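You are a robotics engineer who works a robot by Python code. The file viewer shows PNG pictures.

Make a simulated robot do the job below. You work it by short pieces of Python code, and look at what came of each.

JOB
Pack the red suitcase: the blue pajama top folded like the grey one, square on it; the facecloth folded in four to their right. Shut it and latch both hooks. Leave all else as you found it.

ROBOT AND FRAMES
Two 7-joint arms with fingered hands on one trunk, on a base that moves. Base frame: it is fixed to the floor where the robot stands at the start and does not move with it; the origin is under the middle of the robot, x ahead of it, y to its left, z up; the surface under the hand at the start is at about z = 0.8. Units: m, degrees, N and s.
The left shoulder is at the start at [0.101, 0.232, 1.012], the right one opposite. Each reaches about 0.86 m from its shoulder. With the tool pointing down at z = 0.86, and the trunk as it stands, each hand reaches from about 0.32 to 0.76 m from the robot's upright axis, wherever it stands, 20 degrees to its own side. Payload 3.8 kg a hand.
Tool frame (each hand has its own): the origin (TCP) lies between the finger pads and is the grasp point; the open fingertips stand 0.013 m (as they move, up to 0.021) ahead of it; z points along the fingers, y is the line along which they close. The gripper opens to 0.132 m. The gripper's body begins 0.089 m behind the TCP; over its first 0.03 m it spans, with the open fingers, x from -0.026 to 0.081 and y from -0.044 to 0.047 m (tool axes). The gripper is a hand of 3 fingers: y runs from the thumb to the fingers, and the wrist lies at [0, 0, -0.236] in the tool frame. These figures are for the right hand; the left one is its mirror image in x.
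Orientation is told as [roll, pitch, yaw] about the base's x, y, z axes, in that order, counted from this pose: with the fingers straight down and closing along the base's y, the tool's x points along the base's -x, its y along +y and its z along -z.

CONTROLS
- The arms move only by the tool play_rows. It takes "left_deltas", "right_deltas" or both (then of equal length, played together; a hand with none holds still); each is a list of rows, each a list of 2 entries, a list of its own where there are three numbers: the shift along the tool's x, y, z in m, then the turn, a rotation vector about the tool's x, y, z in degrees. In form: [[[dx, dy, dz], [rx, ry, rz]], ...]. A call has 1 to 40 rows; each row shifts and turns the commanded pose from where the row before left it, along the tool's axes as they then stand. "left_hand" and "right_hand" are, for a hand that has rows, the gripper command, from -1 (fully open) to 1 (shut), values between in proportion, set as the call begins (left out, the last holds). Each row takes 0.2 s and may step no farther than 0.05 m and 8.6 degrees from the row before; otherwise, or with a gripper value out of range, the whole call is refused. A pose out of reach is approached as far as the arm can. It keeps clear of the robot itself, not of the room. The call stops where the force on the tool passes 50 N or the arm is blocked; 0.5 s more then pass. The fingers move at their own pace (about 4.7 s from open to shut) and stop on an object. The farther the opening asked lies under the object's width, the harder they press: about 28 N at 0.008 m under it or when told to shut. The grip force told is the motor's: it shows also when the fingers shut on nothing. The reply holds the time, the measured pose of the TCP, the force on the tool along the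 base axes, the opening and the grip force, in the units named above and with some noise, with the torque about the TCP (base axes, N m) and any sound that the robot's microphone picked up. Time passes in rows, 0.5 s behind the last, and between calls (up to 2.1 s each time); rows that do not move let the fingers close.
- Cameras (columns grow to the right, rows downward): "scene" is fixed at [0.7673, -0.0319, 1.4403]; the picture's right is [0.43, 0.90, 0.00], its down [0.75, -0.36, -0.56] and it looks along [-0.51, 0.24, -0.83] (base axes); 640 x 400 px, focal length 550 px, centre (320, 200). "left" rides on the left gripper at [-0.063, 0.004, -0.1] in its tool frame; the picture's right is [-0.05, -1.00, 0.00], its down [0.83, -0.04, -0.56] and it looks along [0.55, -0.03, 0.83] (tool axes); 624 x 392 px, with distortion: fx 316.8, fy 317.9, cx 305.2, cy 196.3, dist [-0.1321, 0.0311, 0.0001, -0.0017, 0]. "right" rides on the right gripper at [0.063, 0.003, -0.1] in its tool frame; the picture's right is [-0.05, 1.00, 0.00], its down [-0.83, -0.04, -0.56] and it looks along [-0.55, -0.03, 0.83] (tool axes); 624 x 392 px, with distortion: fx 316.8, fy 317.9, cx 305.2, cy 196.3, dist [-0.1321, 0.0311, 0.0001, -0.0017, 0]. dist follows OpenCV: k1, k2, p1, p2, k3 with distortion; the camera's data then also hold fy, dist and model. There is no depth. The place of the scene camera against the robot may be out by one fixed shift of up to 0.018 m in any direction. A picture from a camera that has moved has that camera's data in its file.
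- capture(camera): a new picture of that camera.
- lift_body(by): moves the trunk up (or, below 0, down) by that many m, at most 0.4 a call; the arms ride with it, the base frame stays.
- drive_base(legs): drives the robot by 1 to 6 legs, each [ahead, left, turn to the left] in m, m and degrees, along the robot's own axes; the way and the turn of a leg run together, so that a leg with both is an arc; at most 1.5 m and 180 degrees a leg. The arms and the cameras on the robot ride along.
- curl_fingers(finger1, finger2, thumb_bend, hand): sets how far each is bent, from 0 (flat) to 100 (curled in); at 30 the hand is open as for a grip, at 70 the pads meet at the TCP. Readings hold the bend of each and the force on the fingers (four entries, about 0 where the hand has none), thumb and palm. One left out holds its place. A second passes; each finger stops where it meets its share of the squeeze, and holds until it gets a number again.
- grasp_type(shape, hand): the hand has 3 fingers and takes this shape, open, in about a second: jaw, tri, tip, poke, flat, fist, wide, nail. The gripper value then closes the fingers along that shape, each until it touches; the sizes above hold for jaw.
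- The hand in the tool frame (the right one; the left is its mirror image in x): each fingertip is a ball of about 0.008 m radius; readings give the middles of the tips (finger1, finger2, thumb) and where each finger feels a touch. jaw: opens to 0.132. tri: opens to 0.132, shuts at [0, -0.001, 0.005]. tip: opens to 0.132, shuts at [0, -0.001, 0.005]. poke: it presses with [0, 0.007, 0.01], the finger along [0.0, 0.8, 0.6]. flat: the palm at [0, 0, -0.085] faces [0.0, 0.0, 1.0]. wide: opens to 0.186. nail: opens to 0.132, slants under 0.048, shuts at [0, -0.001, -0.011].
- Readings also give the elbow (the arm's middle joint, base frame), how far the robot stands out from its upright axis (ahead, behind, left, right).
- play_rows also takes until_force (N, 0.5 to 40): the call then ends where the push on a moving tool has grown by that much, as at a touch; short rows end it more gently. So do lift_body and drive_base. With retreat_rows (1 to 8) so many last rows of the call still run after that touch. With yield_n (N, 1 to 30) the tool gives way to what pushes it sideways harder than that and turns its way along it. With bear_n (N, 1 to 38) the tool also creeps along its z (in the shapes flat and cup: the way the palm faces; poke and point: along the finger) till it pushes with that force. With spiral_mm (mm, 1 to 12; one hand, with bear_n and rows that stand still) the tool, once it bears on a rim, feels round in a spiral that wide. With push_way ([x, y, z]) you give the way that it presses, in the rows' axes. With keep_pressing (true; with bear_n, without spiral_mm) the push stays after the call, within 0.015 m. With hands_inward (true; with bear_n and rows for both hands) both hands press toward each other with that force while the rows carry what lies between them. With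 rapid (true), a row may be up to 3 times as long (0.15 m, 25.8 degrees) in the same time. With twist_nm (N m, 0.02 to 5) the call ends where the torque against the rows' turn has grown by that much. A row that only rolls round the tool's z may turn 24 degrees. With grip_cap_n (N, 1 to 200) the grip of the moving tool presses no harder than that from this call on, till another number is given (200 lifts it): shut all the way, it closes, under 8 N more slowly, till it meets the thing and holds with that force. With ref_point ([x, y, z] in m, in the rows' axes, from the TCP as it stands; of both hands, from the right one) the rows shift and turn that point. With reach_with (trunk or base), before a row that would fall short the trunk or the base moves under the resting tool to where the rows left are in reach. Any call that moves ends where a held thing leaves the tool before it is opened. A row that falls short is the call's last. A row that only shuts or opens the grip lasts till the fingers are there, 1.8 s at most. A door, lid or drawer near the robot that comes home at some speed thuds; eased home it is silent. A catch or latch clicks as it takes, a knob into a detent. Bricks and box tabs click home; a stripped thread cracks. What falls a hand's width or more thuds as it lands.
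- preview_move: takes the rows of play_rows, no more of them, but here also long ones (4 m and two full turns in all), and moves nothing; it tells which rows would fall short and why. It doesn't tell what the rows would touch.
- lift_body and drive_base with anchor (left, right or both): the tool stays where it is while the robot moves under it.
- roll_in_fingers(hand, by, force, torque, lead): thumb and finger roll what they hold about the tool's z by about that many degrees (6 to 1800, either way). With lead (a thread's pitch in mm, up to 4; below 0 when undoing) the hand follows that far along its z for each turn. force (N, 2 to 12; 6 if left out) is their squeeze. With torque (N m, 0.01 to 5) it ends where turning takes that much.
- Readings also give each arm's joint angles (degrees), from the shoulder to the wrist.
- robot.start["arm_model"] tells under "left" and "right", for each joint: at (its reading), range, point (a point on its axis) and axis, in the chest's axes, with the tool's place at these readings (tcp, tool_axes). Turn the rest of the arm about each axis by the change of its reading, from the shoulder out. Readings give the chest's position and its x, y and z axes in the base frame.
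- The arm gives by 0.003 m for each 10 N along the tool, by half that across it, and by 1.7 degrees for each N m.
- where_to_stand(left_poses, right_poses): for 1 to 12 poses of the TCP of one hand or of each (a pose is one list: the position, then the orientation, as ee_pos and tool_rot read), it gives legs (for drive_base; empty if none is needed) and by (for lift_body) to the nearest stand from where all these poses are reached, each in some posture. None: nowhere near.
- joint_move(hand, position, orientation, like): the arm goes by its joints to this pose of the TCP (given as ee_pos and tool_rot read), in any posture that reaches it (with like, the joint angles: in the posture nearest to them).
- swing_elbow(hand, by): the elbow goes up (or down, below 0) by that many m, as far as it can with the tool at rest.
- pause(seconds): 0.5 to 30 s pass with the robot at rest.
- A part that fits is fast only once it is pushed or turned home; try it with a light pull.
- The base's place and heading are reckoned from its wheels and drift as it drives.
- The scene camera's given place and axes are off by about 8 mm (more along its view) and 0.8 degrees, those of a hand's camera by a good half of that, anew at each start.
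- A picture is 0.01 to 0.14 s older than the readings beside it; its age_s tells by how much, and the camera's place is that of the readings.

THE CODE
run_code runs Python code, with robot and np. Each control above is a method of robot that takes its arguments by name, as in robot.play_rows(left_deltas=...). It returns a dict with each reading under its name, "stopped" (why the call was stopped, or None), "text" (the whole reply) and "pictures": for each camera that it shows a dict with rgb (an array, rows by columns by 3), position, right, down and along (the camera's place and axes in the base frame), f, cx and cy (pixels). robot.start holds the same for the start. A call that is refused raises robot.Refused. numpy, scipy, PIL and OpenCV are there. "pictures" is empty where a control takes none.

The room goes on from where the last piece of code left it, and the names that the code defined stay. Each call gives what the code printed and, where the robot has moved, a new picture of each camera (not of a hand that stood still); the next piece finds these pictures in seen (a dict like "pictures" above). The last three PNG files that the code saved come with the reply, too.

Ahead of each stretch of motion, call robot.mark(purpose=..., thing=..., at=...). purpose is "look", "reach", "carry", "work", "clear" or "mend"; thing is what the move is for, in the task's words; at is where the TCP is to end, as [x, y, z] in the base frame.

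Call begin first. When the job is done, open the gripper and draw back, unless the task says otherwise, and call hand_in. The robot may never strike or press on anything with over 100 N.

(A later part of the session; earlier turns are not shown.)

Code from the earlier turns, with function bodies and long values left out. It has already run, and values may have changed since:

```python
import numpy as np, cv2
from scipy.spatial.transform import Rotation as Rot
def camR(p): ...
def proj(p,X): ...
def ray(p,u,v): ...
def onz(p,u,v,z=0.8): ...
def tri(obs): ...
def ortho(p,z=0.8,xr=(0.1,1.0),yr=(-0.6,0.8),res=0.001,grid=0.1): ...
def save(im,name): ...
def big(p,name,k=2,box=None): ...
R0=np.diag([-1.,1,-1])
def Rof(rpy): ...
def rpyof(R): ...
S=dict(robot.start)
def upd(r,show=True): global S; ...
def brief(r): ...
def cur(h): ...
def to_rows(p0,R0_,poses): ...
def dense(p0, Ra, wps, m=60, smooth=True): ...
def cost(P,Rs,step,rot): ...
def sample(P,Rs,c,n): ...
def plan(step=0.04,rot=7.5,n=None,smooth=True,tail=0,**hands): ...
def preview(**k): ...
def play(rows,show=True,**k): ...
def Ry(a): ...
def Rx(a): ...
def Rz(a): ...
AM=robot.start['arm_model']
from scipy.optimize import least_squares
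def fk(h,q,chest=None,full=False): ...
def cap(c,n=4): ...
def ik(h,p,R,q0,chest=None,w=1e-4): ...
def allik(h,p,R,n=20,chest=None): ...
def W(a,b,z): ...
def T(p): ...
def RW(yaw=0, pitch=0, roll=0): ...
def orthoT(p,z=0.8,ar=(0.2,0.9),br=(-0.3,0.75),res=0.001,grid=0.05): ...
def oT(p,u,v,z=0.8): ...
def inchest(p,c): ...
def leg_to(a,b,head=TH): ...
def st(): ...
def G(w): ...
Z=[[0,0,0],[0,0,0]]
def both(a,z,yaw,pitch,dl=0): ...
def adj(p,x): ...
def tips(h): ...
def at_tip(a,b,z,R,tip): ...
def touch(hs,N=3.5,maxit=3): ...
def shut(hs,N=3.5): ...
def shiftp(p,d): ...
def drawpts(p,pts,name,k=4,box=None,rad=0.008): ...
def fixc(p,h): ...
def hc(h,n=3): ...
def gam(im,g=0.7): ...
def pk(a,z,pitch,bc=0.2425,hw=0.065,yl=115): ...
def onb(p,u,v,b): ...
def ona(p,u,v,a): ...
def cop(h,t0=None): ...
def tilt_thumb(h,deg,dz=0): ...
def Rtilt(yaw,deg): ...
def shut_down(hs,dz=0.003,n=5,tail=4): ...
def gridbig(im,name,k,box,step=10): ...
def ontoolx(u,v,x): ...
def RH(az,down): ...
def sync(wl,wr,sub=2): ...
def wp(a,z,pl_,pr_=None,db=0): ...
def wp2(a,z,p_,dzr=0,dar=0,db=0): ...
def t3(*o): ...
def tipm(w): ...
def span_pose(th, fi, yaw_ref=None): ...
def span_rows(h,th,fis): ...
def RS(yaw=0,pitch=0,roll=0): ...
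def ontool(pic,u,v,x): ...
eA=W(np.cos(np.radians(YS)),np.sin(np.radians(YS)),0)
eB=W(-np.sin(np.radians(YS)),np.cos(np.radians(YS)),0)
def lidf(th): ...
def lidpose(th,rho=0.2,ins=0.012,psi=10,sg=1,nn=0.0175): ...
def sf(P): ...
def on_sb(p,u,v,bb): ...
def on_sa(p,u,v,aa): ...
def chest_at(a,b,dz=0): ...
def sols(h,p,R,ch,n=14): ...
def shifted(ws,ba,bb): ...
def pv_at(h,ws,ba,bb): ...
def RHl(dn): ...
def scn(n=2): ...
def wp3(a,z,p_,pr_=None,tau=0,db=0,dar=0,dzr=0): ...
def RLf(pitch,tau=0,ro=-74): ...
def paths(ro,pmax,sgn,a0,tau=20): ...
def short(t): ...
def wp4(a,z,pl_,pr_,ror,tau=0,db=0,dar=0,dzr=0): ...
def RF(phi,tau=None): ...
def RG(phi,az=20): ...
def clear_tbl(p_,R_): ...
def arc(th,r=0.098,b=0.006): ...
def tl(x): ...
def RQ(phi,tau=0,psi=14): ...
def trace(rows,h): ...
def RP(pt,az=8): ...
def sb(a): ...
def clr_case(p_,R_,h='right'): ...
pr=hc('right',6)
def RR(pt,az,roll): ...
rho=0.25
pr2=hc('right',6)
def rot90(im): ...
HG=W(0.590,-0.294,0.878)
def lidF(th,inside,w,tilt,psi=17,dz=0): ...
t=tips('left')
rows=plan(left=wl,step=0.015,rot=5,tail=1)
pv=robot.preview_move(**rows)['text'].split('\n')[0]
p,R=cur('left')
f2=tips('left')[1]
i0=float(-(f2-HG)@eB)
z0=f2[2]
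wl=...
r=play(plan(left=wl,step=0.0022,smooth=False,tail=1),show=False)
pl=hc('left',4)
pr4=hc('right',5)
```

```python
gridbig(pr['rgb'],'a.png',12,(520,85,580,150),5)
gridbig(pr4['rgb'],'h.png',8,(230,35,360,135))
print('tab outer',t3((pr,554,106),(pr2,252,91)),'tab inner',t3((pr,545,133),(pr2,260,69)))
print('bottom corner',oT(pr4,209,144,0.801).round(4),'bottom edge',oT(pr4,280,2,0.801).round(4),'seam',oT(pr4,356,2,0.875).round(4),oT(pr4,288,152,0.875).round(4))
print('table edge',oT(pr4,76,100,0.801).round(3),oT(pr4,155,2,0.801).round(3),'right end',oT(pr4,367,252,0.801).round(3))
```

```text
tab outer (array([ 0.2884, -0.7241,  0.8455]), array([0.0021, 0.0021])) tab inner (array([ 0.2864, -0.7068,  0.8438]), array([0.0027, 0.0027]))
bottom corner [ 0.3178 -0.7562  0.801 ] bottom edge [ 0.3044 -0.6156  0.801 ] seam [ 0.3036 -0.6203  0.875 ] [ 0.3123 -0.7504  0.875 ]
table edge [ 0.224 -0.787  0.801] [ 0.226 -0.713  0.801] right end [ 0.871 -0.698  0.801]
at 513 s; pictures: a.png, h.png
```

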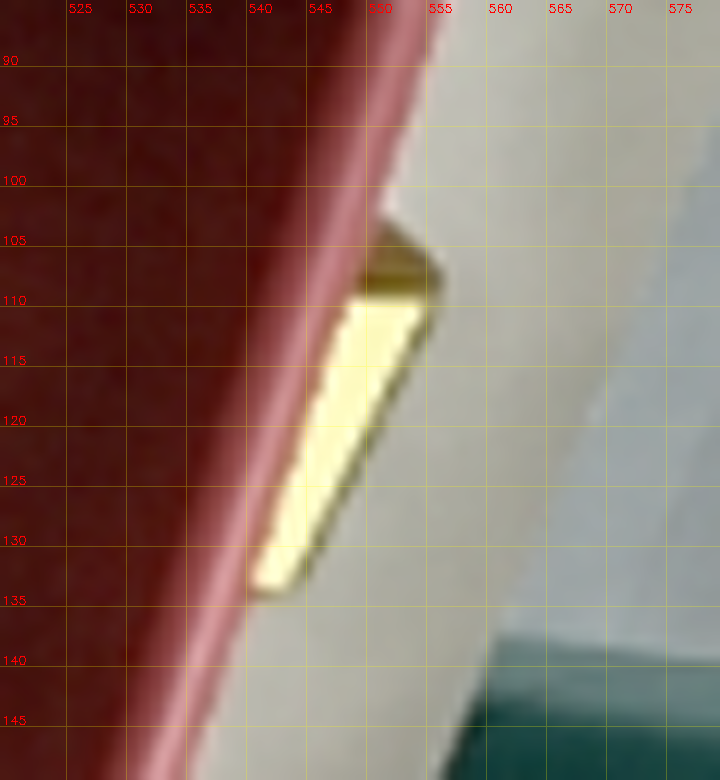

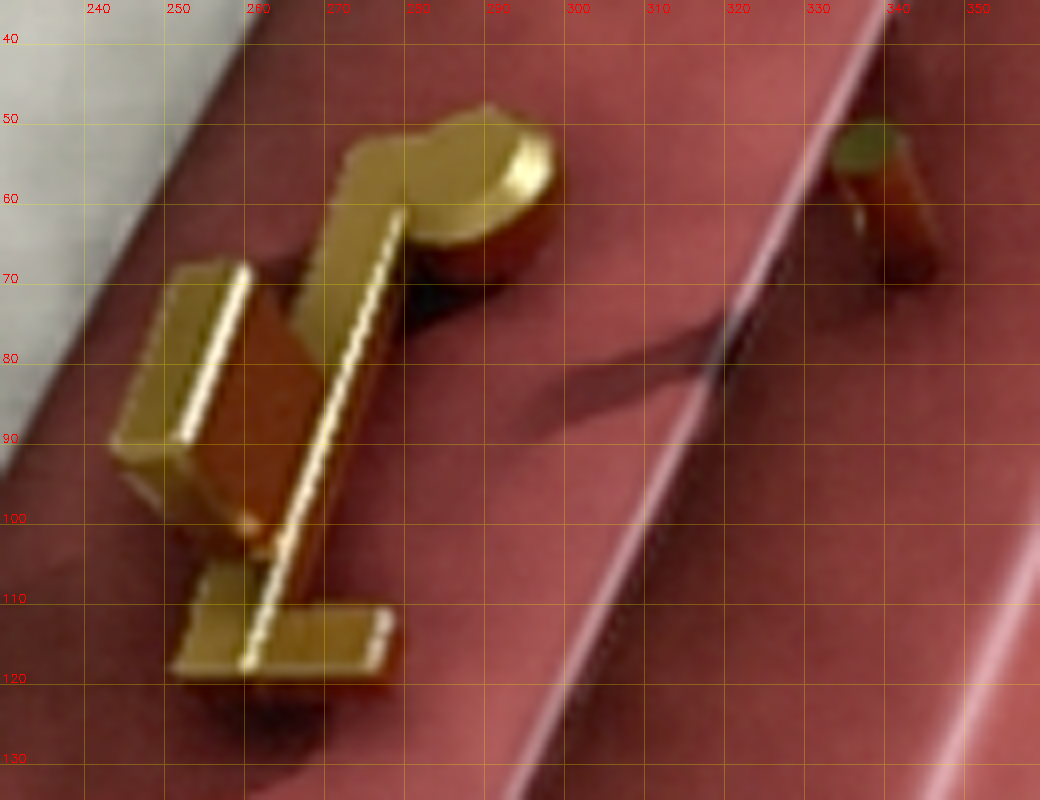

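```python
print('face',sf(onz(pr4,356,2,0.875)).round(4),sf(onz(pr4,288,152,0.875)).round(4),sf(onz(pr4,280,2,0.801)).round(4))
for n,(u,v),aa in(('pivot',(288,56.5),-0.313),('pin tip',(338,53),-0.316),('pin base',(342,67),-0.304),('arm lo in',(273,52),-0.313),('arm lo out',(251,118),-0.313),('arm up out',(261,118),-0.313),('beak tip in',(279,111),-0.313),('beak tip out',(277,118),-0.313),('tab lo in',(251,67.5),-0.326),('tab lo out',(243.5,90),-0.326),('tab up in',(260,67.5),-0.326),('tab up out',(253,89.5),-0.326),('tab base up in',(270,81),-0.313),('tab base up out',(263,103),-0.313)):
    X=on_sa(pr4,u,v,aa);print(n,sf(X).round(4),T(X).round(4))
```

```text
face [-0.3041 -0.3098  0.875 ] [-0.3028 -0.4402  0.875 ] [-0.3031 -0.3052  0.801 ]
pivot [-0.313  -0.3735  0.8478] [ 0.2983 -0.6844  0.8478]
pin tip [-0.316  -0.3708  0.8874] [ 0.2952 -0.6819  0.8874]
pin base [-0.304  -0.372   0.8871] [ 0.3072 -0.6824  0.8871]
arm lo in [-0.313  -0.37    0.8326] [ 0.2981 -0.6809  0.8326]
arm lo out [-0.313  -0.4263  0.843 ] [ 0.3013 -0.7371  0.843 ]
arm up out [-0.313 -0.425  0.851] [ 0.3012 -0.7359  0.851 ]
beak tip in [-0.313  -0.4179  0.8622] [ 0.3008 -0.7287  0.8622]
beak tip out [-0.313  -0.4231  0.8633] [ 0.3011 -0.7339  0.8633]
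tab lo in [-0.326  -0.3953  0.8343] [ 0.2866 -0.7069  0.8343]
tab lo out [-0.326  -0.4136  0.8381] [ 0.2876 -0.7252  0.8381]
tab up in [-0.326  -0.3948  0.8419] [ 0.2865 -0.7064  0.8419]
tab up out [-0.326  -0.4125  0.8457] [ 0.2875 -0.724   0.8457]
tab base up in [-0.313  -0.3956  0.8432] [ 0.2996 -0.7065  0.8432]
tab base up out [-0.313  -0.4137  0.8467] [ 0.3006 -0.7245  0.8467]
at 513 s; pictures: none, as the robot has not moved
```

```python
def SW(sa,sb_,z): 
    q=HG+eA*sa+eB*sb_;q[2]=z;return q
def hookpt(piv,sgn,al,rho_,nu,sa=-0.319):
    a=np.radians(al)
    return SW(sa,piv[0]+sgn*(rho_*np.cos(a)-nu*np.sin(a)),piv[1]+rho_*np.sin(a)+nu*np.cos(a))
PR=(-0.3735,0.848);wH=0.10
RHk=RR(68,58,180)
def thumb_at(P,R,w=wH): return (P-R@tipm(w)[1],R)
print(tipm(wH))
pre_r=[thumb_at(hookpt(PR,-1,10.5,0.036,-0.029,-0.345),RHk)]
arc_r=[thumb_at(hookpt(PR,-1,10.5,0.032,-0.029),RHk)]+[thumb_at(hookpt(PR,-1,al,0.032-0.004*al/90,-0.024),RHk) for al in(12,25,40,55,70,85,95)]
p,R=cur('left')
Rpress=RW(115)
ppress=W(0.375,-0.50,0.9255)
mid=Rot.from_rotvec(Rot.from_matrix(Rpress@R.T).as_rotvec()*0.35).as_matrix()@R
wl=[(p+eB*0.012+np.array([0,0,0.012]),R),(W(0.345,-0.295,0.985),mid),(W(0.37,-0.44,0.975),Rpress),(ppress+np.array([0,0,0.02]),Rpress),(ppress,Rpress)]
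rows=plan(left=wl,right=pre_r,step=0.03,rot=8,tail=1)
print(len(rows['left_deltas']),robot.preview_move(**rows)['text'].split('\n')[0])
print(robot.preview_move(**plan(right=pre_r+arc_r,step=0.02,smooth=False))['text'].split('\n')[0])
f_,t_=tipm(0.07)
for a,Ra in trace(rows,'left'): print(sf(a+Ra@f_).round(3),sf(a+Ra@t_).round(3),sf(a+Ra@np.array([-0.083,0,-0.1])).round(3))
print(T(pre_r[0][0]).round(3),sf(pre_r[0][0]+RHk@tipm(wH)[0]).round(3),sf(arc_r[0][0]+RHk@tipm(wH)[0]).round(3))
```

```text
(array([0.    , 0.0583, 0.005 ]), array([ 0.    , -0.0591,  0.0037]))
19 left hand would fall short: row 6, 7, 8, 9, 10, 11 (row 6: joint 4 at its end (1 is at the shoulder); short by 0.004 m and 3.0 degrees; another posture of the arm reaches the last pose; with reach_with the robot looks for a place from which the rows are in reach)
right hand would fall short: row 2, 3, 4, 5, 6 (row 2: joint 3, 5 at its end (1 is at the shoulder); short by 0.02 m and 2.0 degrees; another posture of the arm reaches the last pose; with reach_with the robot looks for a place from which the rows are in reach)
[-0.253  0.029  0.897] [-0.24   0.008  0.981] [-0.2    0.141  0.964]
[-0.256  0.028  0.908] [-0.235  0.005  0.989] [-0.208  0.142  0.975]
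[-0.26   0.027  0.919] [-0.229  0.003  0.997] [-0.216  0.142  0.987]
[-0.264  0.025  0.93 ] [-0.224  0.001  1.004] [-0.225  0.141  1.   ]
[-0.267  0.022  0.942] [-0.219 -0.001  1.011] [-0.233  0.139  1.014]
[-0.27   0.015  0.95 ] [-0.214 -0.006  1.014] [-0.24   0.131  1.024]
[-0.272 -0.001  0.952] [-0.208 -0.02   1.009] [-0.246  0.114  1.029]
[-0.273 -0.018  0.954] [-0.203 -0.032  1.005] [-0.251  0.096  1.034]
[-0.274 -0.035  0.956] [-0.199 -0.045  1.   ] [-0.256  0.077  1.039]
[-0.275 -0.053  0.958] [-0.195 -0.057  0.995] [-0.259  0.057  1.045]
[-0.275 -0.071  0.961] [-0.192 -0.069  0.99 ] [-0.262  0.037  1.051]
[-0.274 -0.089  0.963] [-0.19  -0.08   0.985] [-0.263  0.016  1.057]
[-0.273 -0.107  0.965] [-0.188 -0.092  0.981] [-0.263 -0.006  1.062]
[-0.271 -0.126  0.967] [-0.187 -0.103  0.976] [-0.262 -0.028  1.068]
[-0.269 -0.145  0.969] [-0.187 -0.115  0.972] [-0.26  -0.051  1.073]
[-0.267 -0.172  0.959] [-0.186 -0.14   0.96 ] [-0.258 -0.079  1.064]
[-0.267 -0.198  0.945] [-0.186 -0.165  0.946] [-0.257 -0.104  1.05 ]
[-0.266 -0.21   0.92 ] [-0.185 -0.177  0.922] [-0.257 -0.117  1.025]
[-0.266 -0.21   0.92 ] [-0.185 -0.177  0.922] [-0.257 -0.117  1.025]
[ 0.279 -0.711  0.882] [-0.319 -0.377  0.934] [-0.293 -0.373  0.934]
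at 513 s; pictures: scene
```

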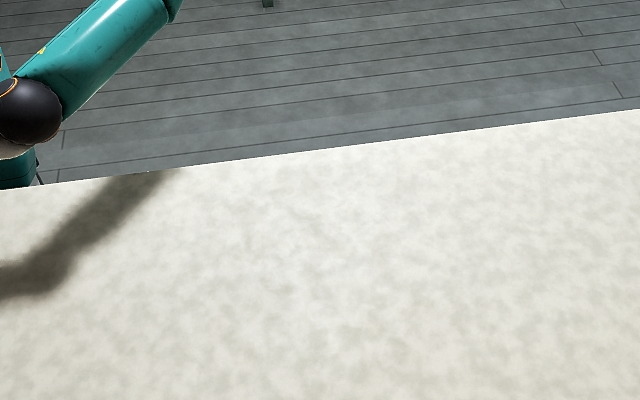

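```python
PL=(-0.0665,0.848)
RHl=RR(68,-52,180)
def tipmL(w): return tipm(w)
pre_l=[thumb_at(hookpt(PL,1,10.5,0.036,-0.029,-0.345),RHl)]
arc_l=[thumb_at(hookpt(PL,1,10.5,0.032,-0.029),RHl)]+[thumb_at(hookpt(PL,1,al,0.032-0.004*al/90,-0.024),RHl) for al in(12,40,70,95)]
Rpr=RW(-80);ppr=W(0.38,-0.55,0.9255)
toL=[(ppress+np.array([0,0,0.04]),Rpress),(W(0.30,-0.37,0.97),RR(35,-52,180)@Rz(40))]
for ba,bb_ in((-0.13,-0.44),(-0.16,-0.44),(-0.16,-0.49),(-0.20,-0.49),(-0.20,-0.52)):
    print(ba,bb_,'L',short(pv_at('left',wl+toL+pre_l+arc_l,ba,bb_)[1])[:140])
    print(ba,bb_,'R',short(pv_at('right',pre_r+arc_r+[(W(0.30,-0.70,0.99),RR(45,40,180)),(ppr+np.array([0,0,0.04]),Rpr),(ppr,Rpr)],ba,bb_)[1])[:140])
```

```text
-0.13 -0.44 L ok
-0.13 -0.44 R right hand would fall short: row 1, 2, 3, 4 (row 1: joint 3, 5 at its end (1 is at the shoulder); short by 0.065 m and 5.0 degrees; another 
-0.16 -0.44 L ok
-0.16 -0.44 R right hand would fall short: row 1, 2, 3, 4 (row 1: joint 3, 5 at its end (1 is at the shoulder); short by 0.055 m and 4.0 degrees; another 
-0.16 -0.49 L ok
-0.16 -0.49 R right hand would fall short: row 1, 2, 3, 4, 5 (row 1: joint 3, 5 at its end (1 is at the shoulder); short by 0.054 m and 3.0 degrees; anoth
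-0.2 -0.49 L ok
-0.2 -0.49 R right hand would fall short: row 1, 2, 3, 4, 5, 6, 7, 8, 9 (row 1: joint 3, 5 at its end (1 is at the shoulder); short by 0.056 m and 3.0 de
-0.2 -0.52 L ok
-0.2 -0.52 R right hand would fall short: row 1, 2, 3, 4, 5, 6 (row 1: joint 3, 5 at its end (1 is at the shoulder); short by 0.048 m and 2.0 degrees; an
at 513 s; pictures: scene
```

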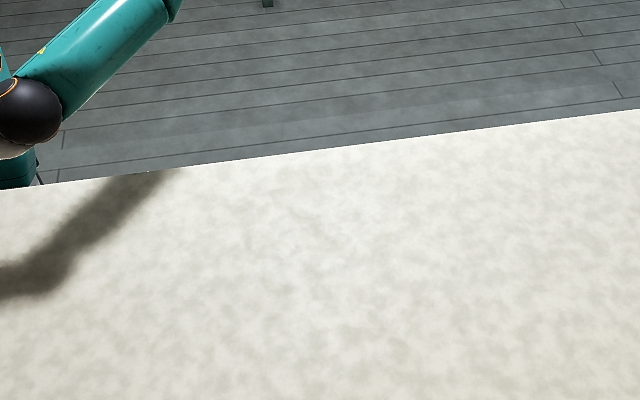

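```python
print(S['right_joint angles'],T(S['right_elbow']).round(3));print(np.array(AM['right']['range']).T)
for ba in(-0.0407,-0.14):
  for pt,az in((58,55),(62,55),(58,45),(62,45),(66,45),(62,35),(68,35),(54,50)):
    R_=RR(pt,az,180);w_=0.115
    ws=[thumb_at(hookpt(PR,-1,10.5,0.036,-0.029,-0.345),R_,w_),thumb_at(hookpt(PR,-1,10.5,0.032,-0.029),R_,w_)]+[thumb_at(hookpt(PR,-1,al,0.03,-0.024),R_,w_) for al in(40,70,95)]
    print(ba,pt,az,short(pv_at('right',ws,ba,-0.4376)[1])[:120])
```

```text
[106.6, 133.1, -137.7, 127.4, 164.8, -33.4, -111.1] [-0.095 -0.978  1.239]
[[ -66.  -23. -147.    2. -164. -115. -172.]
 [ 170.  147.  147.  144.  164.  115.  172.]]
-0.0407 58 55 right hand would fall short: row 1, 2, 3 (row 1: joint 3, 5 at its end (1 is at the shoulder); short by 0.027 m and 0.0 
-0.0407 62 55 right hand would fall short: row 1, 2, 3 (row 1: joint 3, 5 at its end (1 is at the shoulder); short by 0.032 m and 2.0 
-0.0407 58 45 right hand would fall short: row 1, 2, 3 (row 1: joint 3, 5 at its end (1 is at the shoulder); short by 0.027 m and 3.0 
-0.0407 62 45 right hand would fall short: row 1, 2, 3 (row 1: joint 3, 5 at its end (1 is at the shoulder); short by 0.032 m and 4.0 
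-0.0407 66 45 right hand would fall short: row 1, 2 (row 1: joint 3, 5 at its end (1 is at the shoulder); short by 0.067 m and 9.0 deg
-0.0407 62 35 right hand would fall short: row 1, 2, 3 (row 1: joint 3, 5 at its end (1 is at the shoulder); short by 0.029 m and 6.0 
-0.0407 68 35 right hand would fall short: row 1, 2, 3 (row 1: joint 3, 5 at its end (1 is at the shoulder); short by 0.03 m and 7.0 d
-0.0407 54 50 right hand would fall short: row 1, 2, 3 (row 1: joint 3, 5 at its end (1 is at the shoulder); short by 0.017 m and 1.0 
-0.14 58 55 right hand would fall short: row 1, 2, 3 (row 1: joint 3, 5 at its end (1 is at the shoulder); short by 0.043 m and 0.0 
-0.14 62 55 right hand would fall short: row 1, 2, 3 (row 1: joint 3, 5 at its end (1 is at the shoulder); short by 0.05 m and 1.0 d
-0.14 58 45 right hand would fall short: row 1, 2, 3 (row 1: joint 3, 5 at its end (1 is at the shoulder); short by 0.043 m and 3.0 
-0.14 62 45 right hand would fall short: row 1, 2, 3 (row 1: joint 3, 5 at its end (1 is at the shoulder); short by 0.05 m and 4.0 d
-0.14 66 45 right hand would fall short: row 1, 2, 3 (row 1: joint 3, 5 at its end (1 is at the shoulder); short by 0.052 m and 4.0 
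-0.14 62 35 right hand would fall short: row 1, 2, 3 (row 1: joint 3, 5 at its end (1 is at the shoulder); short by 0.049 m and 6.0 
-0.14 68 35 right hand would fall short: row 1, 2, 3 (row 1: joint 3, 5 at its end (1 is at the shoulder); short by 0.052 m and 8.0 
-0.14 54 50 right hand would fall short: row 1, 2, 3 (row 1: joint 3, 5 at its end (1 is at the shoulder); short by 0.038 m and 1.0
at 513 s; pictures: scene
```

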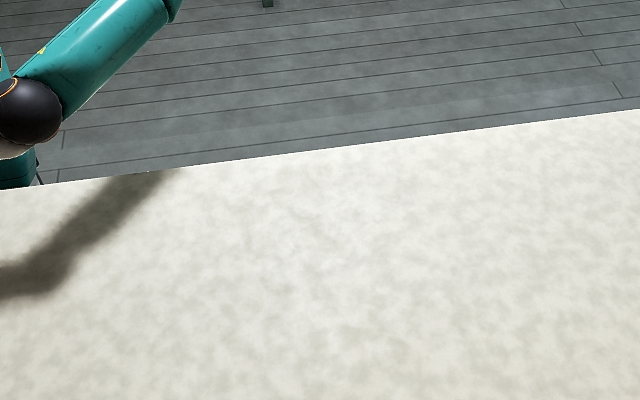

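```python
p,R=cur('left')
mid=Rot.from_rotvec(Rot.from_matrix(Rpress@R.T).as_rotvec()*0.25).as_matrix()@R
wl0=[(p+eB*0.014+np.array([0,0,0.012]),R),(W(0.365,-0.285,0.975),mid)]
rows=plan(left=wl0,step=0.022,rot=8)
pv=robot.preview_move(**rows)['text'].split('\n')[0];print(pv)
if pv.startswith('every'):
    robot.mark(purpose='clear',thing='suitcase lid',at=list(wl0[-1][0]))
    r=play(rows,show=False);print(r['stopped'])
    robot.mark(purpose='reach',thing='right hook',at=list(pre_r[0][0]))
    r=upd(robot.drive_base(legs=[leg_to(-0.15,-0.455)]),False);print(r['stopped'])
    r=upd(robot.swing_elbow(hand='right',by=-0.2),False);print(r['stopped'],S['right_joint angles'],T(S['right_elbow']).round(3));st()
    pl=hc('left',3);pr5=hc('right',5)
    big(gam(pr5['rgb'],0.6),'r.png',2)
```

```text
every row is in reach
None
None
None [127.2, 145.9, -146.4, 126.3, 137.2, -41.9, -86.8] [-0.251 -0.982  1.168]
base [-0.1529 -0.4598] 0.0 chest [-0.1514 -0.4587  1.165 ]
left [ 0.2525 -0.3026  0.9746] [-58.6  13.4  41.4] F [ 0.1 -0.7  0.6] w 0.0706
right [ 0.1397 -0.8023  0.9258] [ 57.9  -0.1 -35.1] F [-0.1 -0.  -0.9] w 0.074
at 519 s; pictures: scene, right, left, r.png
```

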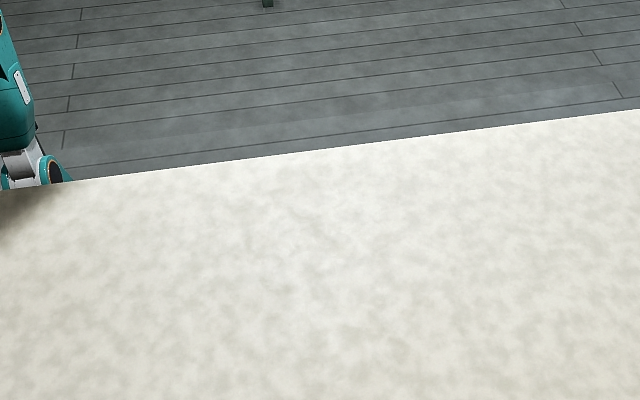

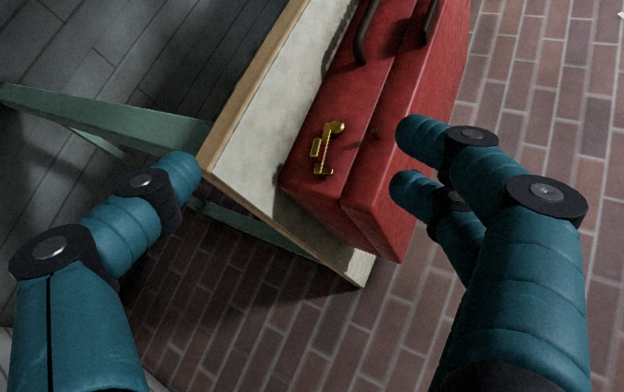

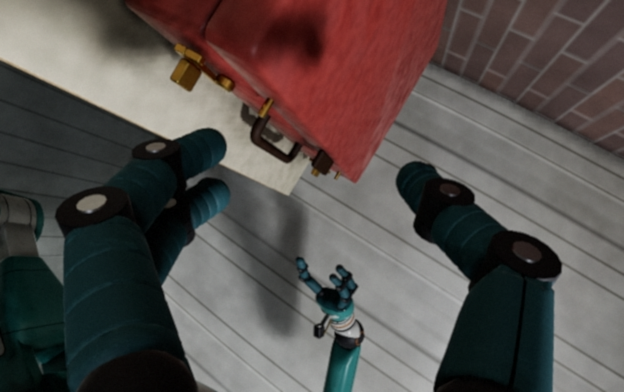

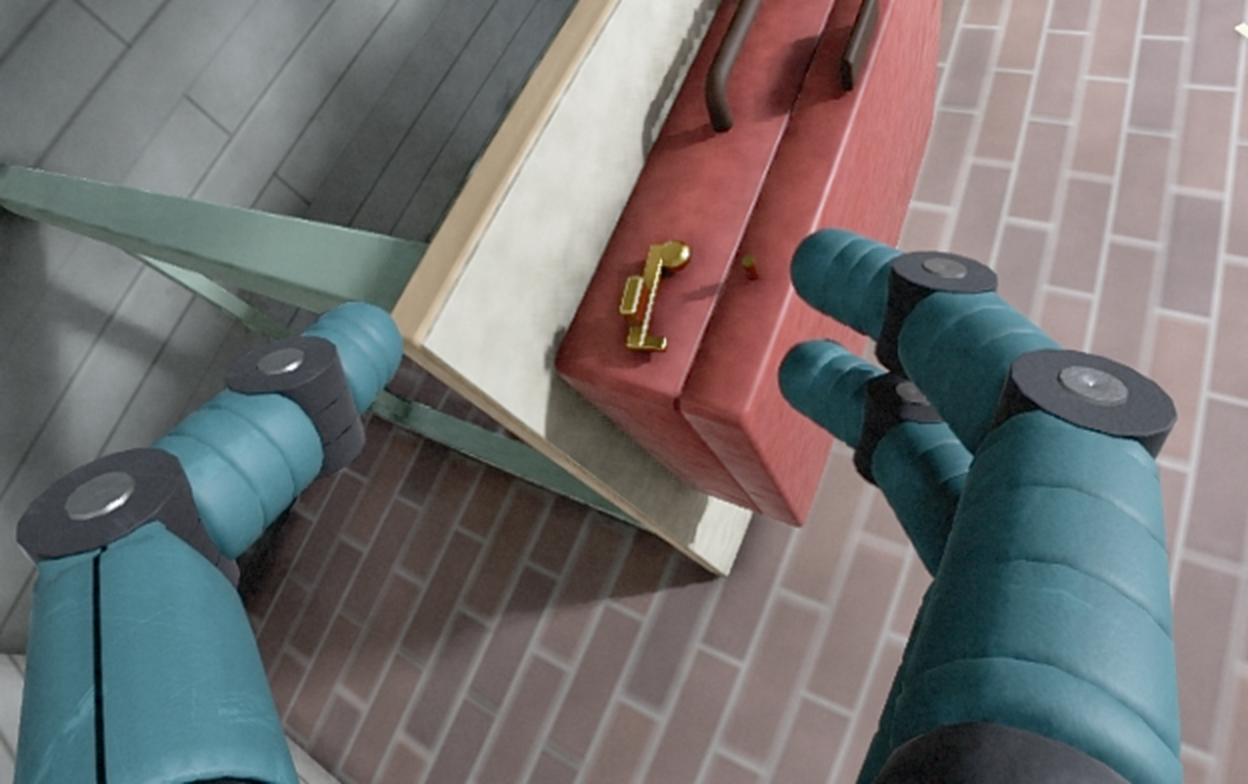

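```python
print('pivot now',t3((pr5,337,127),(pr4,288,56.5)),sf(on_sa(pr5,337,127,-0.313)).round(4))
print('corner',sf(onz(pr5,278,186,0.801)).round(4),'was',sf(onz(pr4,209,144,0.801)).round(4))
for pt,az in((68,58),(62,55),(62,45),(68,45),(68,35)):
    R_=RR(pt,az,180);w_=0.105
    ws=[thumb_at(hookpt(PR,-1,10.5,0.036,-0.029,-0.345),R_,w_),thumb_at(hookpt(PR,-1,10.5,0.032,-0.029),R_,w_)]+[thumb_at(hookpt(PR,-1,al,0.03,-0.024),R_,w_) for al in(40,70,95)]
    print(pt,az,short(robot.preview_move(**plan(right=ws,step=0.02,smooth=False))['text'].split('\n')[0])[:220])
q=np.array(S['right_joint angles'])
pT,RT_=W(0.17,-0.78,0.92),RR(68,55,180)
for q0 in([20,60,-20,110,40,-40,0],[50,80,-50,110,60,-40,-10],[80,110,-90,115,100,-40,-50]):
    s,e1,e2=ik('right',pT,RT_,q0,w=2e-4);print(s.round(0),round(e1,4),round(e2,2))
    print([T(fk('right',q+(s-q)*t)[0]).round(2).tolist() for t in(0.2,0.4,0.6,0.8)])
```

```text
pivot now (array([ 0.299 , -0.6843,  0.8469]), array([0.0006, 0.0006])) [-0.313  -0.3743  0.8468]
corner [-0.298  -0.4473  0.801 ] was [-0.2976 -0.4462  0.801 ]
68 58 right hand would fall short: row 2, 3, 4, 5, 6, 7, 8, 9, 10 (row 2: joint 3, 5 at its end (1 is at the shoulder); short by 0.014 m and 1.0 degrees; an
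62 55 right hand would fall short: row 2, 3, 4, 5, 6, 7, 8, 9, 10, 11 (row 2: joint 3, 5 at its end (1 is at the shoulder); short by 0.006 m and 0.0 degrees
62 45 right hand would fall short: row 2, 3, 4, 5, 6, 7, 8, 9, 10, 11 (row 2: joint 3, 5 at its end (1 is at the shoulder); short by 0.005 m and 0.0 degrees
68 45 right hand would fall short: row 2, 3, 4, 5, 6, 7, 8, 9, 10 (row 2: joint 3, 5 at its end (1 is at the shoulder); short by 0.011 m and 1.0 degrees; an
68 35 right hand would fall short: row 2, 3, 4, 5, 6, 7, 8, 9, 10 (row 2: joint 3, 5 at its end (1 is at the shoulder); short by 0.01 m and 1.0 degrees; ano
[  4. 116. -50. 124.  47.  44.  16.] 0.0 0.0
[[0.15, -0.93, 0.91], [0.18, -0.99, 0.93], [0.22, -0.96, 0.94], [0.23, -0.87, 0.92]]
[ 118.  130. -147.  127.  164.  -28. -109.] 0.006 8.28
[[0.15, -0.8, 0.93], [0.15, -0.79, 0.93], [0.16, -0.79, 0.93], [0.16, -0.78, 0.93]]
[ 118.  130. -147.  127.  164.  -28. -109.] 0.006 8.28
[[0.15, -0.8, 0.93], [0.15, -0.79, 0.93], [0.16, -0.79, 0.93], [0.16, -0.78, 0.93]]
at 519 s; pictures: scene
```

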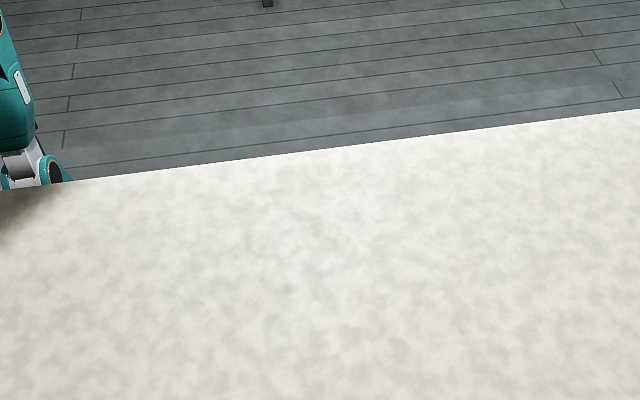

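```python
print('right wall foot',oT(pr5,5,328,0).round(2),oT(pr5,168,390,0).round(2))
lo,hi=np.array(AM['right']['range']).T
def ikfix(h,p,R,q0,j,val):
    lo,hi=np.array(AM[h]['range']).T
    def f(q):
        P,T_=fk(h,q);return np.r_[(P-p)*10,Rot.from_matrix(T_@R.T).as_rotvec(),0.02*(q[j]-val)]
    s=least_squares(f,np.clip(q0,lo+1,hi-1),bounds=(lo,hi),max_nfev=80);e=f(s.x);return s.x,np.linalg.norm(e[:6])
for pos,Rt in(((0.17,-0.78,0.92),RR(68,55,180)),((0.20,-0.76,0.91),RR(64,50,180))):
    pT=W(*pos);s=np.array([4,116,-50,124,47,44,16.])
    for v in(-10,10,30,50,70,90):
        s,e=ikfix('right',pT,Rt,s,0,v)
        path=[fk('right',q+(s-q)*t,full=True) for t in np.linspace(0,1,11)]
        P=np.array([T(x[0]) for x in path]);E=np.array([T(x[2][3]) for x in path]);Wr=np.array([T(x[2][5]) for x in path])
        print(s.round(0),round(e,3),'tcp min',P.min(0).round(2),'max',P.max(0).round(2),'elbow',E[-1].round(2),E.min(0).round(2),'wrist b',Wr[:,1].min().round(2))
```

```text
right wall foot [ 0.57 -1.31  0.  ] [ 1.4  -1.58  0.  ]
[-10. 118. -37. 123.  50.  46.  14.] 0.0 tcp min [ 0.14 -1.    0.91] max [ 0.23 -0.78  0.94] elbow [-0.08 -1.    1.28] [-0.25 -1.    1.17] wrist b -1.0
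[ 10. 116. -56. 124.  45.  43.  17.] 0.0 tcp min [ 0.14 -0.99  0.9 ] max [ 0.23 -0.78  0.94] elbow [-0.09 -1.    1.27] [-0.25 -1.    1.17] wrist b -1.0
[ 30. 115. -75. 124.  42.  42.  19.] 0.0 tcp min [ 0.14 -0.97  0.9 ] max [ 0.23 -0.78  0.93] elbow [-0.1  -1.    1.27] [-0.25 -1.    1.17] wrist b -0.99
[ 50. 115. -95. 124.  38.  41.  21.] 0.0 tcp min [ 0.14 -0.96  0.89] max [ 0.23 -0.78  0.93] elbow [-0.1  -1.01  1.27] [-0.25 -1.01  1.17] wrist b -0.99
[  70.  115. -114.  124.   35.   40.   23.] 0.0 tcp min [ 0.14 -0.94  0.89] max [ 0.23 -0.78  0.93] elbow [-0.11 -1.01  1.26] [-0.25 -1.01  1.17] wrist b -0.98
[  90.  116. -133.  123.   30.   39.   26.] 0.0 tcp min [ 0.14 -0.93  0.88] max [ 0.23 -0.78  0.93] elbow [-0.12 -1.01  1.26] [-0.25 -1.01  1.17] wrist b -0.97
[-10. 113. -29. 127.  57.  30.  12.] 0.0 tcp min [ 0.14 -0.97  0.91] max [ 0.24 -0.76  0.93] elbow [-0.08 -1.    1.26] [-0.25 -1.    1.17] wrist b -0.99
[ 10. 112. -49. 128.  54.  29.  13.] 0.0 tcp min [ 0.14 -0.96  0.91] max [ 0.23 -0.76  0.93] elbow [-0.09 -1.01  1.26] [-0.25 -1.01  1.17] wrist b -0.99
[ 30. 112. -69. 128.  52.  28.  14.] 0.0 tcp min [ 0.14 -0.94  0.9 ] max [ 0.23 -0.76  0.93] elbow [-0.09 -1.01  1.26] [-0.25 -1.01  1.17] wrist b -0.98
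[ 50. 112. -89. 129.  50.  28.  15.] 0.0 tcp min [ 0.14 -0.93  0.9 ] max [ 0.23 -0.76  0.93] elbow [-0.09 -1.01  1.26] [-0.25 -1.01  1.17] wrist b -0.98
[  70.  112. -110.  128.   47.   27.   16.] 0.0 tcp min [ 0.14 -0.91  0.89] max [ 0.23 -0.76  0.93] elbow [-0.09 -1.01  1.25] [-0.25 -1.01  1.17] wrist b -0.97
[  90.  112. -130.  128.   45.   27.   17.] 0.0 tcp min [ 0.14 -0.9   0.88] max [ 0.23 -0.76  0.93] elbow [-0.1  -1.01  1.25] [-0.25 -1.01  1.17] wrist b -0.97
at 519 s; pictures: none, as the robot has not moved
```

```python
pl=hc('left',5);pr5=hc('right',5)
big(gam(pl['rgb'],0.5),'l.png',2);big(gam(pr5['rgb'],0.45),'r.png',4,(0,200,312,392))
a=orthoT(pr5,z=0.0,ar=(-0.3,1.2),br=(-1.9,-0.5),res=0.003,grid=0.1);b=orthoT(pl,z=0.0,ar=(-0.3,1.2),br=(-1.9,-0.5),res=0.003,grid=0.1)
save(gam(np.hstack([a,b]),0.55),'o.png')
```

```text
at 519 s; pictures: l.png, r.png, o.png
```

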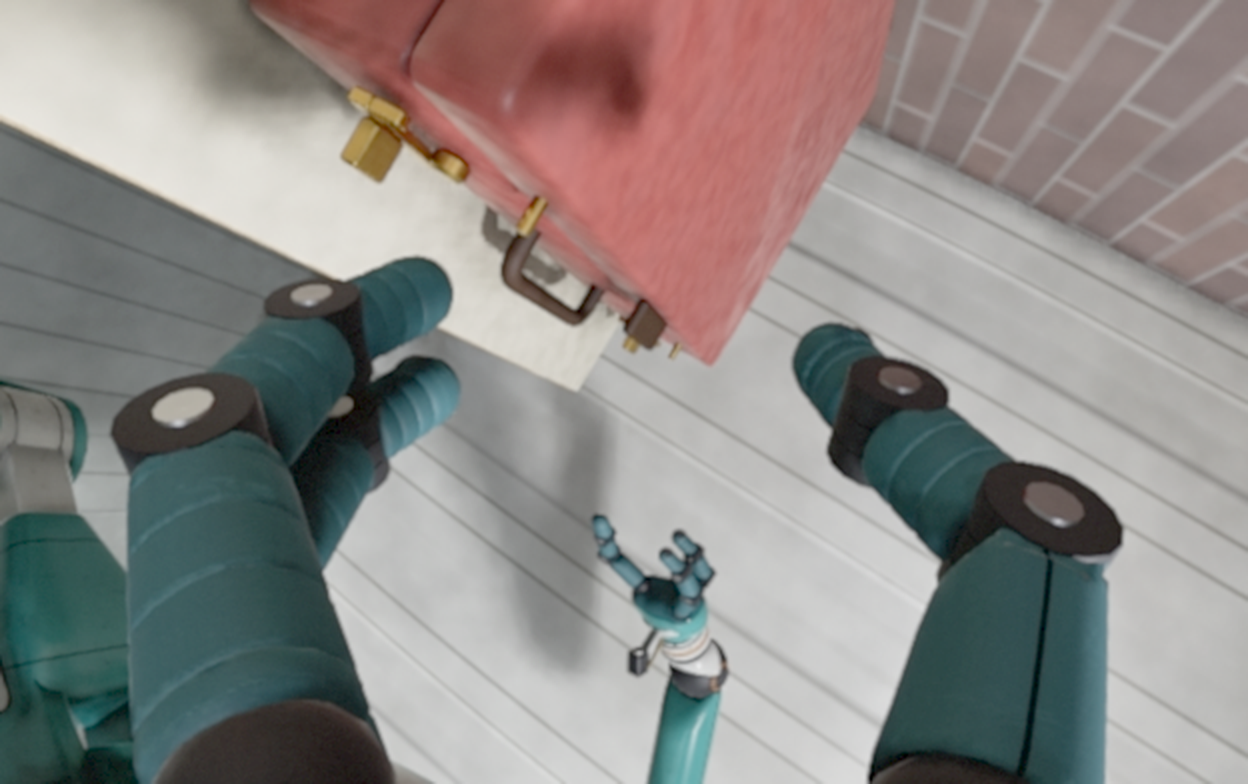

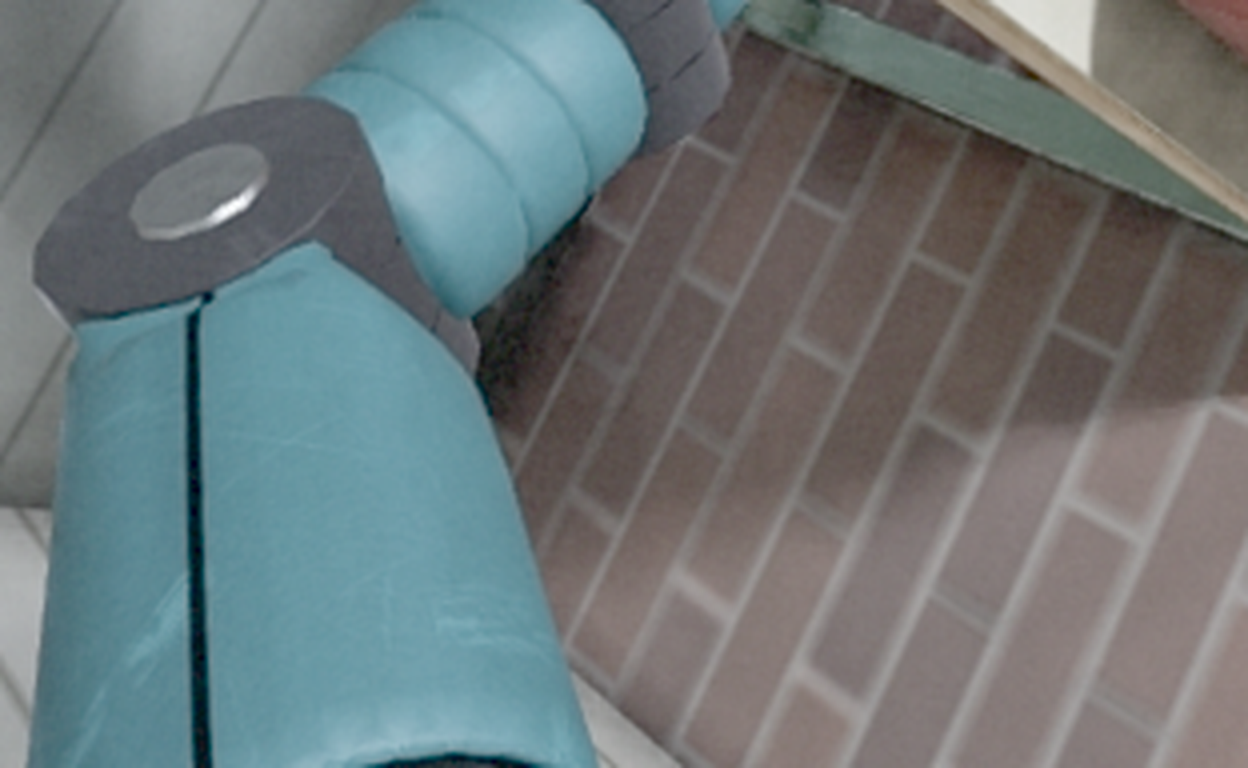

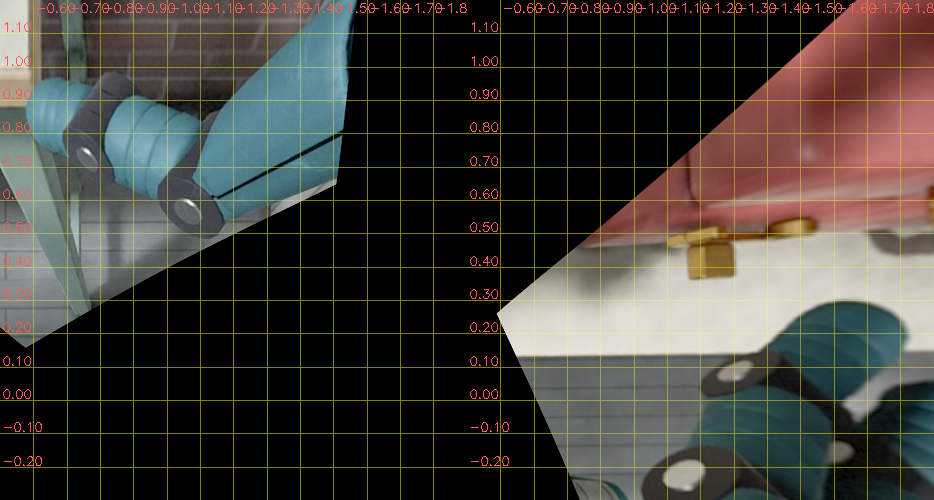

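```python
def hz(p,u,v): d=T(ray(p,u,v))[:2];return T(p['position'])[:2],d/np.linalg.norm(d)
o1,d1=hz(pl,530,108);o2,d2=hz(pr5,157,378)
t=np.linalg.solve(np.stack([d1,-d2],1),o2-o1);print(o1+d1*t[0],t)
```

```text
[ 0.9378 -1.3225] [1.3279 1.0167]
at 519 s; pictures: none, as the robot has not moved
```

```python
def eul(R): return [float(x) for x in Rot.from_matrix(R@R0).as_euler('xyz',degrees=True)]
print(eul(cur('right')[1]),S['right_tool_rot'])
pT,Rt=W(0.20,-0.76,0.91),RR(64,50,180)
if np.allclose(eul(cur('right')[1]),S['right_tool_rot'],atol=0.2):
    robot.mark(purpose='reach',thing='right hook',at=list(pT))
    r=upd(robot.joint_move(hand='right',position=[float(x) for x in pT],orientation=eul(Rt),like=[50,112,-89,129,50,28,15]),False);print(r['stopped'],S['right_joint angles']);st()
    for pt,az in((68,58),(68,50),(64,50),(64,45)):
        R_=RR(pt,az,180);w_=0.105
        ws=[thumb_at(hookpt(PR,-1,10.5,0.036,-0.029,-0.345),R_,w_),thumb_at(hookpt(PR,-1,10.5,0.032,-0.029),R_,w_)]+[thumb_at(hookpt(PR,-1,al,0.03,-0.024),R_,w_) for al in(40,70,95)]
        print(pt,az,short(robot.preview_move(**plan(right=ws,step=0.02,smooth=False))['text'].split('\n')[0])[:220])
    pr5=hc('right',5);big(gam(pr5['rgb'],0.6),'r.png',2)
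```

```text
[57.899999999999984, -0.09999999999999377, -50.79999999999999] [57.9, -0.1, -50.8]
None [53.0, 111.9, -92.7, 128.7, 49.8, 27.8, 14.8]
base [-0.1529 -0.4598] 0.0 chest [-0.1521 -0.4586  1.1655]
left [ 0.2524 -0.3026  0.9746] [-58.6  13.4  41.4] F [ 0.1 -0.6  0.6] w 0.0706
right [ 0.1994 -0.7599  0.9102] [ 64.    0.1 -40.2] F [ 0.1  0.  -0.6] w 0.074
68 58 ok
68 50 ok
64 50 ok
64 45 ok
at 522 s; pictures: scene, right, r.png
```

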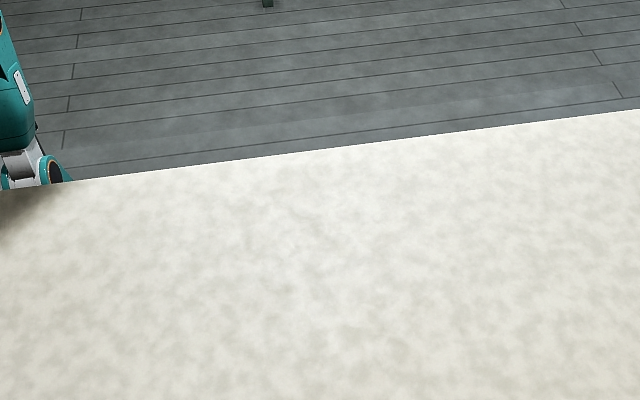

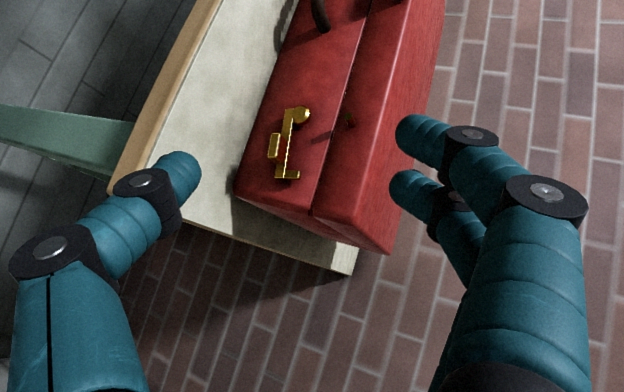

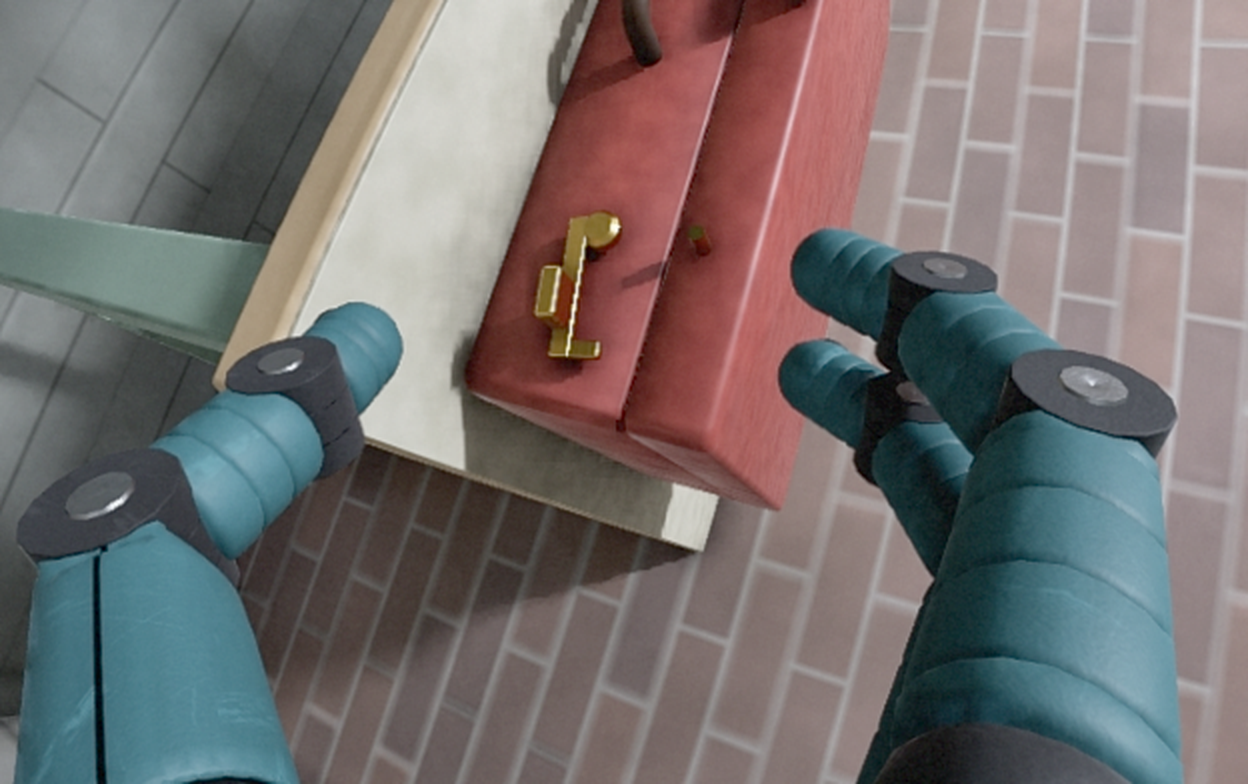

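```python
X=sf(on_sa(pr5,301.5,114.5,-0.313));print('pivot',X.round(4),'corner',sf(onz(pr5,233,193,0.801)).round(4))
PR=(float(X[1]),float(X[2]))
RHk=RR(68,50,180)
pre_r=[thumb_at(hookpt(PR,-1,10.5,0.038,-0.029,-0.342),RHk)]
p,R=cur('left');Rpress=RW(115);ppress=W(0.375,-0.53,0.927)
mid=Rot.from_rotvec(Rot.from_matrix(Rpress@R.T).as_rotvec()*0.5).as_matrix()@R
wl=[(W(0.325,-0.42,0.985),mid),(ppress+W(-0.004,0.012,0.035),Rpress),(ppress,Rpress)]
rows=plan(left=wl,right=pre_r,step=0.025,rot=8,tail=1)
pv=robot.preview_move(**rows)['text'].split('\n')[0];print(len(rows['left_deltas']),pv)
if pv.startswith('every') and abs(X[1]+0.3735)<0.008:
    robot.mark(purpose='reach',thing='right hook',at=list(pre_r[0][0]))
    r=play(rows,show=False,left_hand=G(0.03),right_hand=G(wH),grip_cap_n=200);print(r['stopped'])
    st();print([sf(x).round(4) for x in tips('right')])
    pr6=hc('right',5);big(gam(pr6['rgb'],0.6),'r.png',2)
```

```text
pivot [-0.313  -0.3717  0.849 ] corner [-0.2988 -0.443   0.801 ]
14 every row is in reach
None
base [-0.1529 -0.4598] 0.0 chest [-0.1513 -0.4587  1.1648]
left [ 0.3745 -0.5297  0.9267] [ -0.1  -0.1 115.1] F [-0.1 -0.3  0.3] w 0.0292
right [ 0.2837 -0.7123  0.8834] [ 67.9  -0.3 -39.9] F [ 0.1 -0.2 -0.5] w 0.0981
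[array([-0.32  , -0.3735,  0.9343]), array([-0.3019, -0.3899,  0.936 ]), array([-0.3414, -0.4134,  0.8272])]
at 525 s; pictures: scene, right, left, r.png
```

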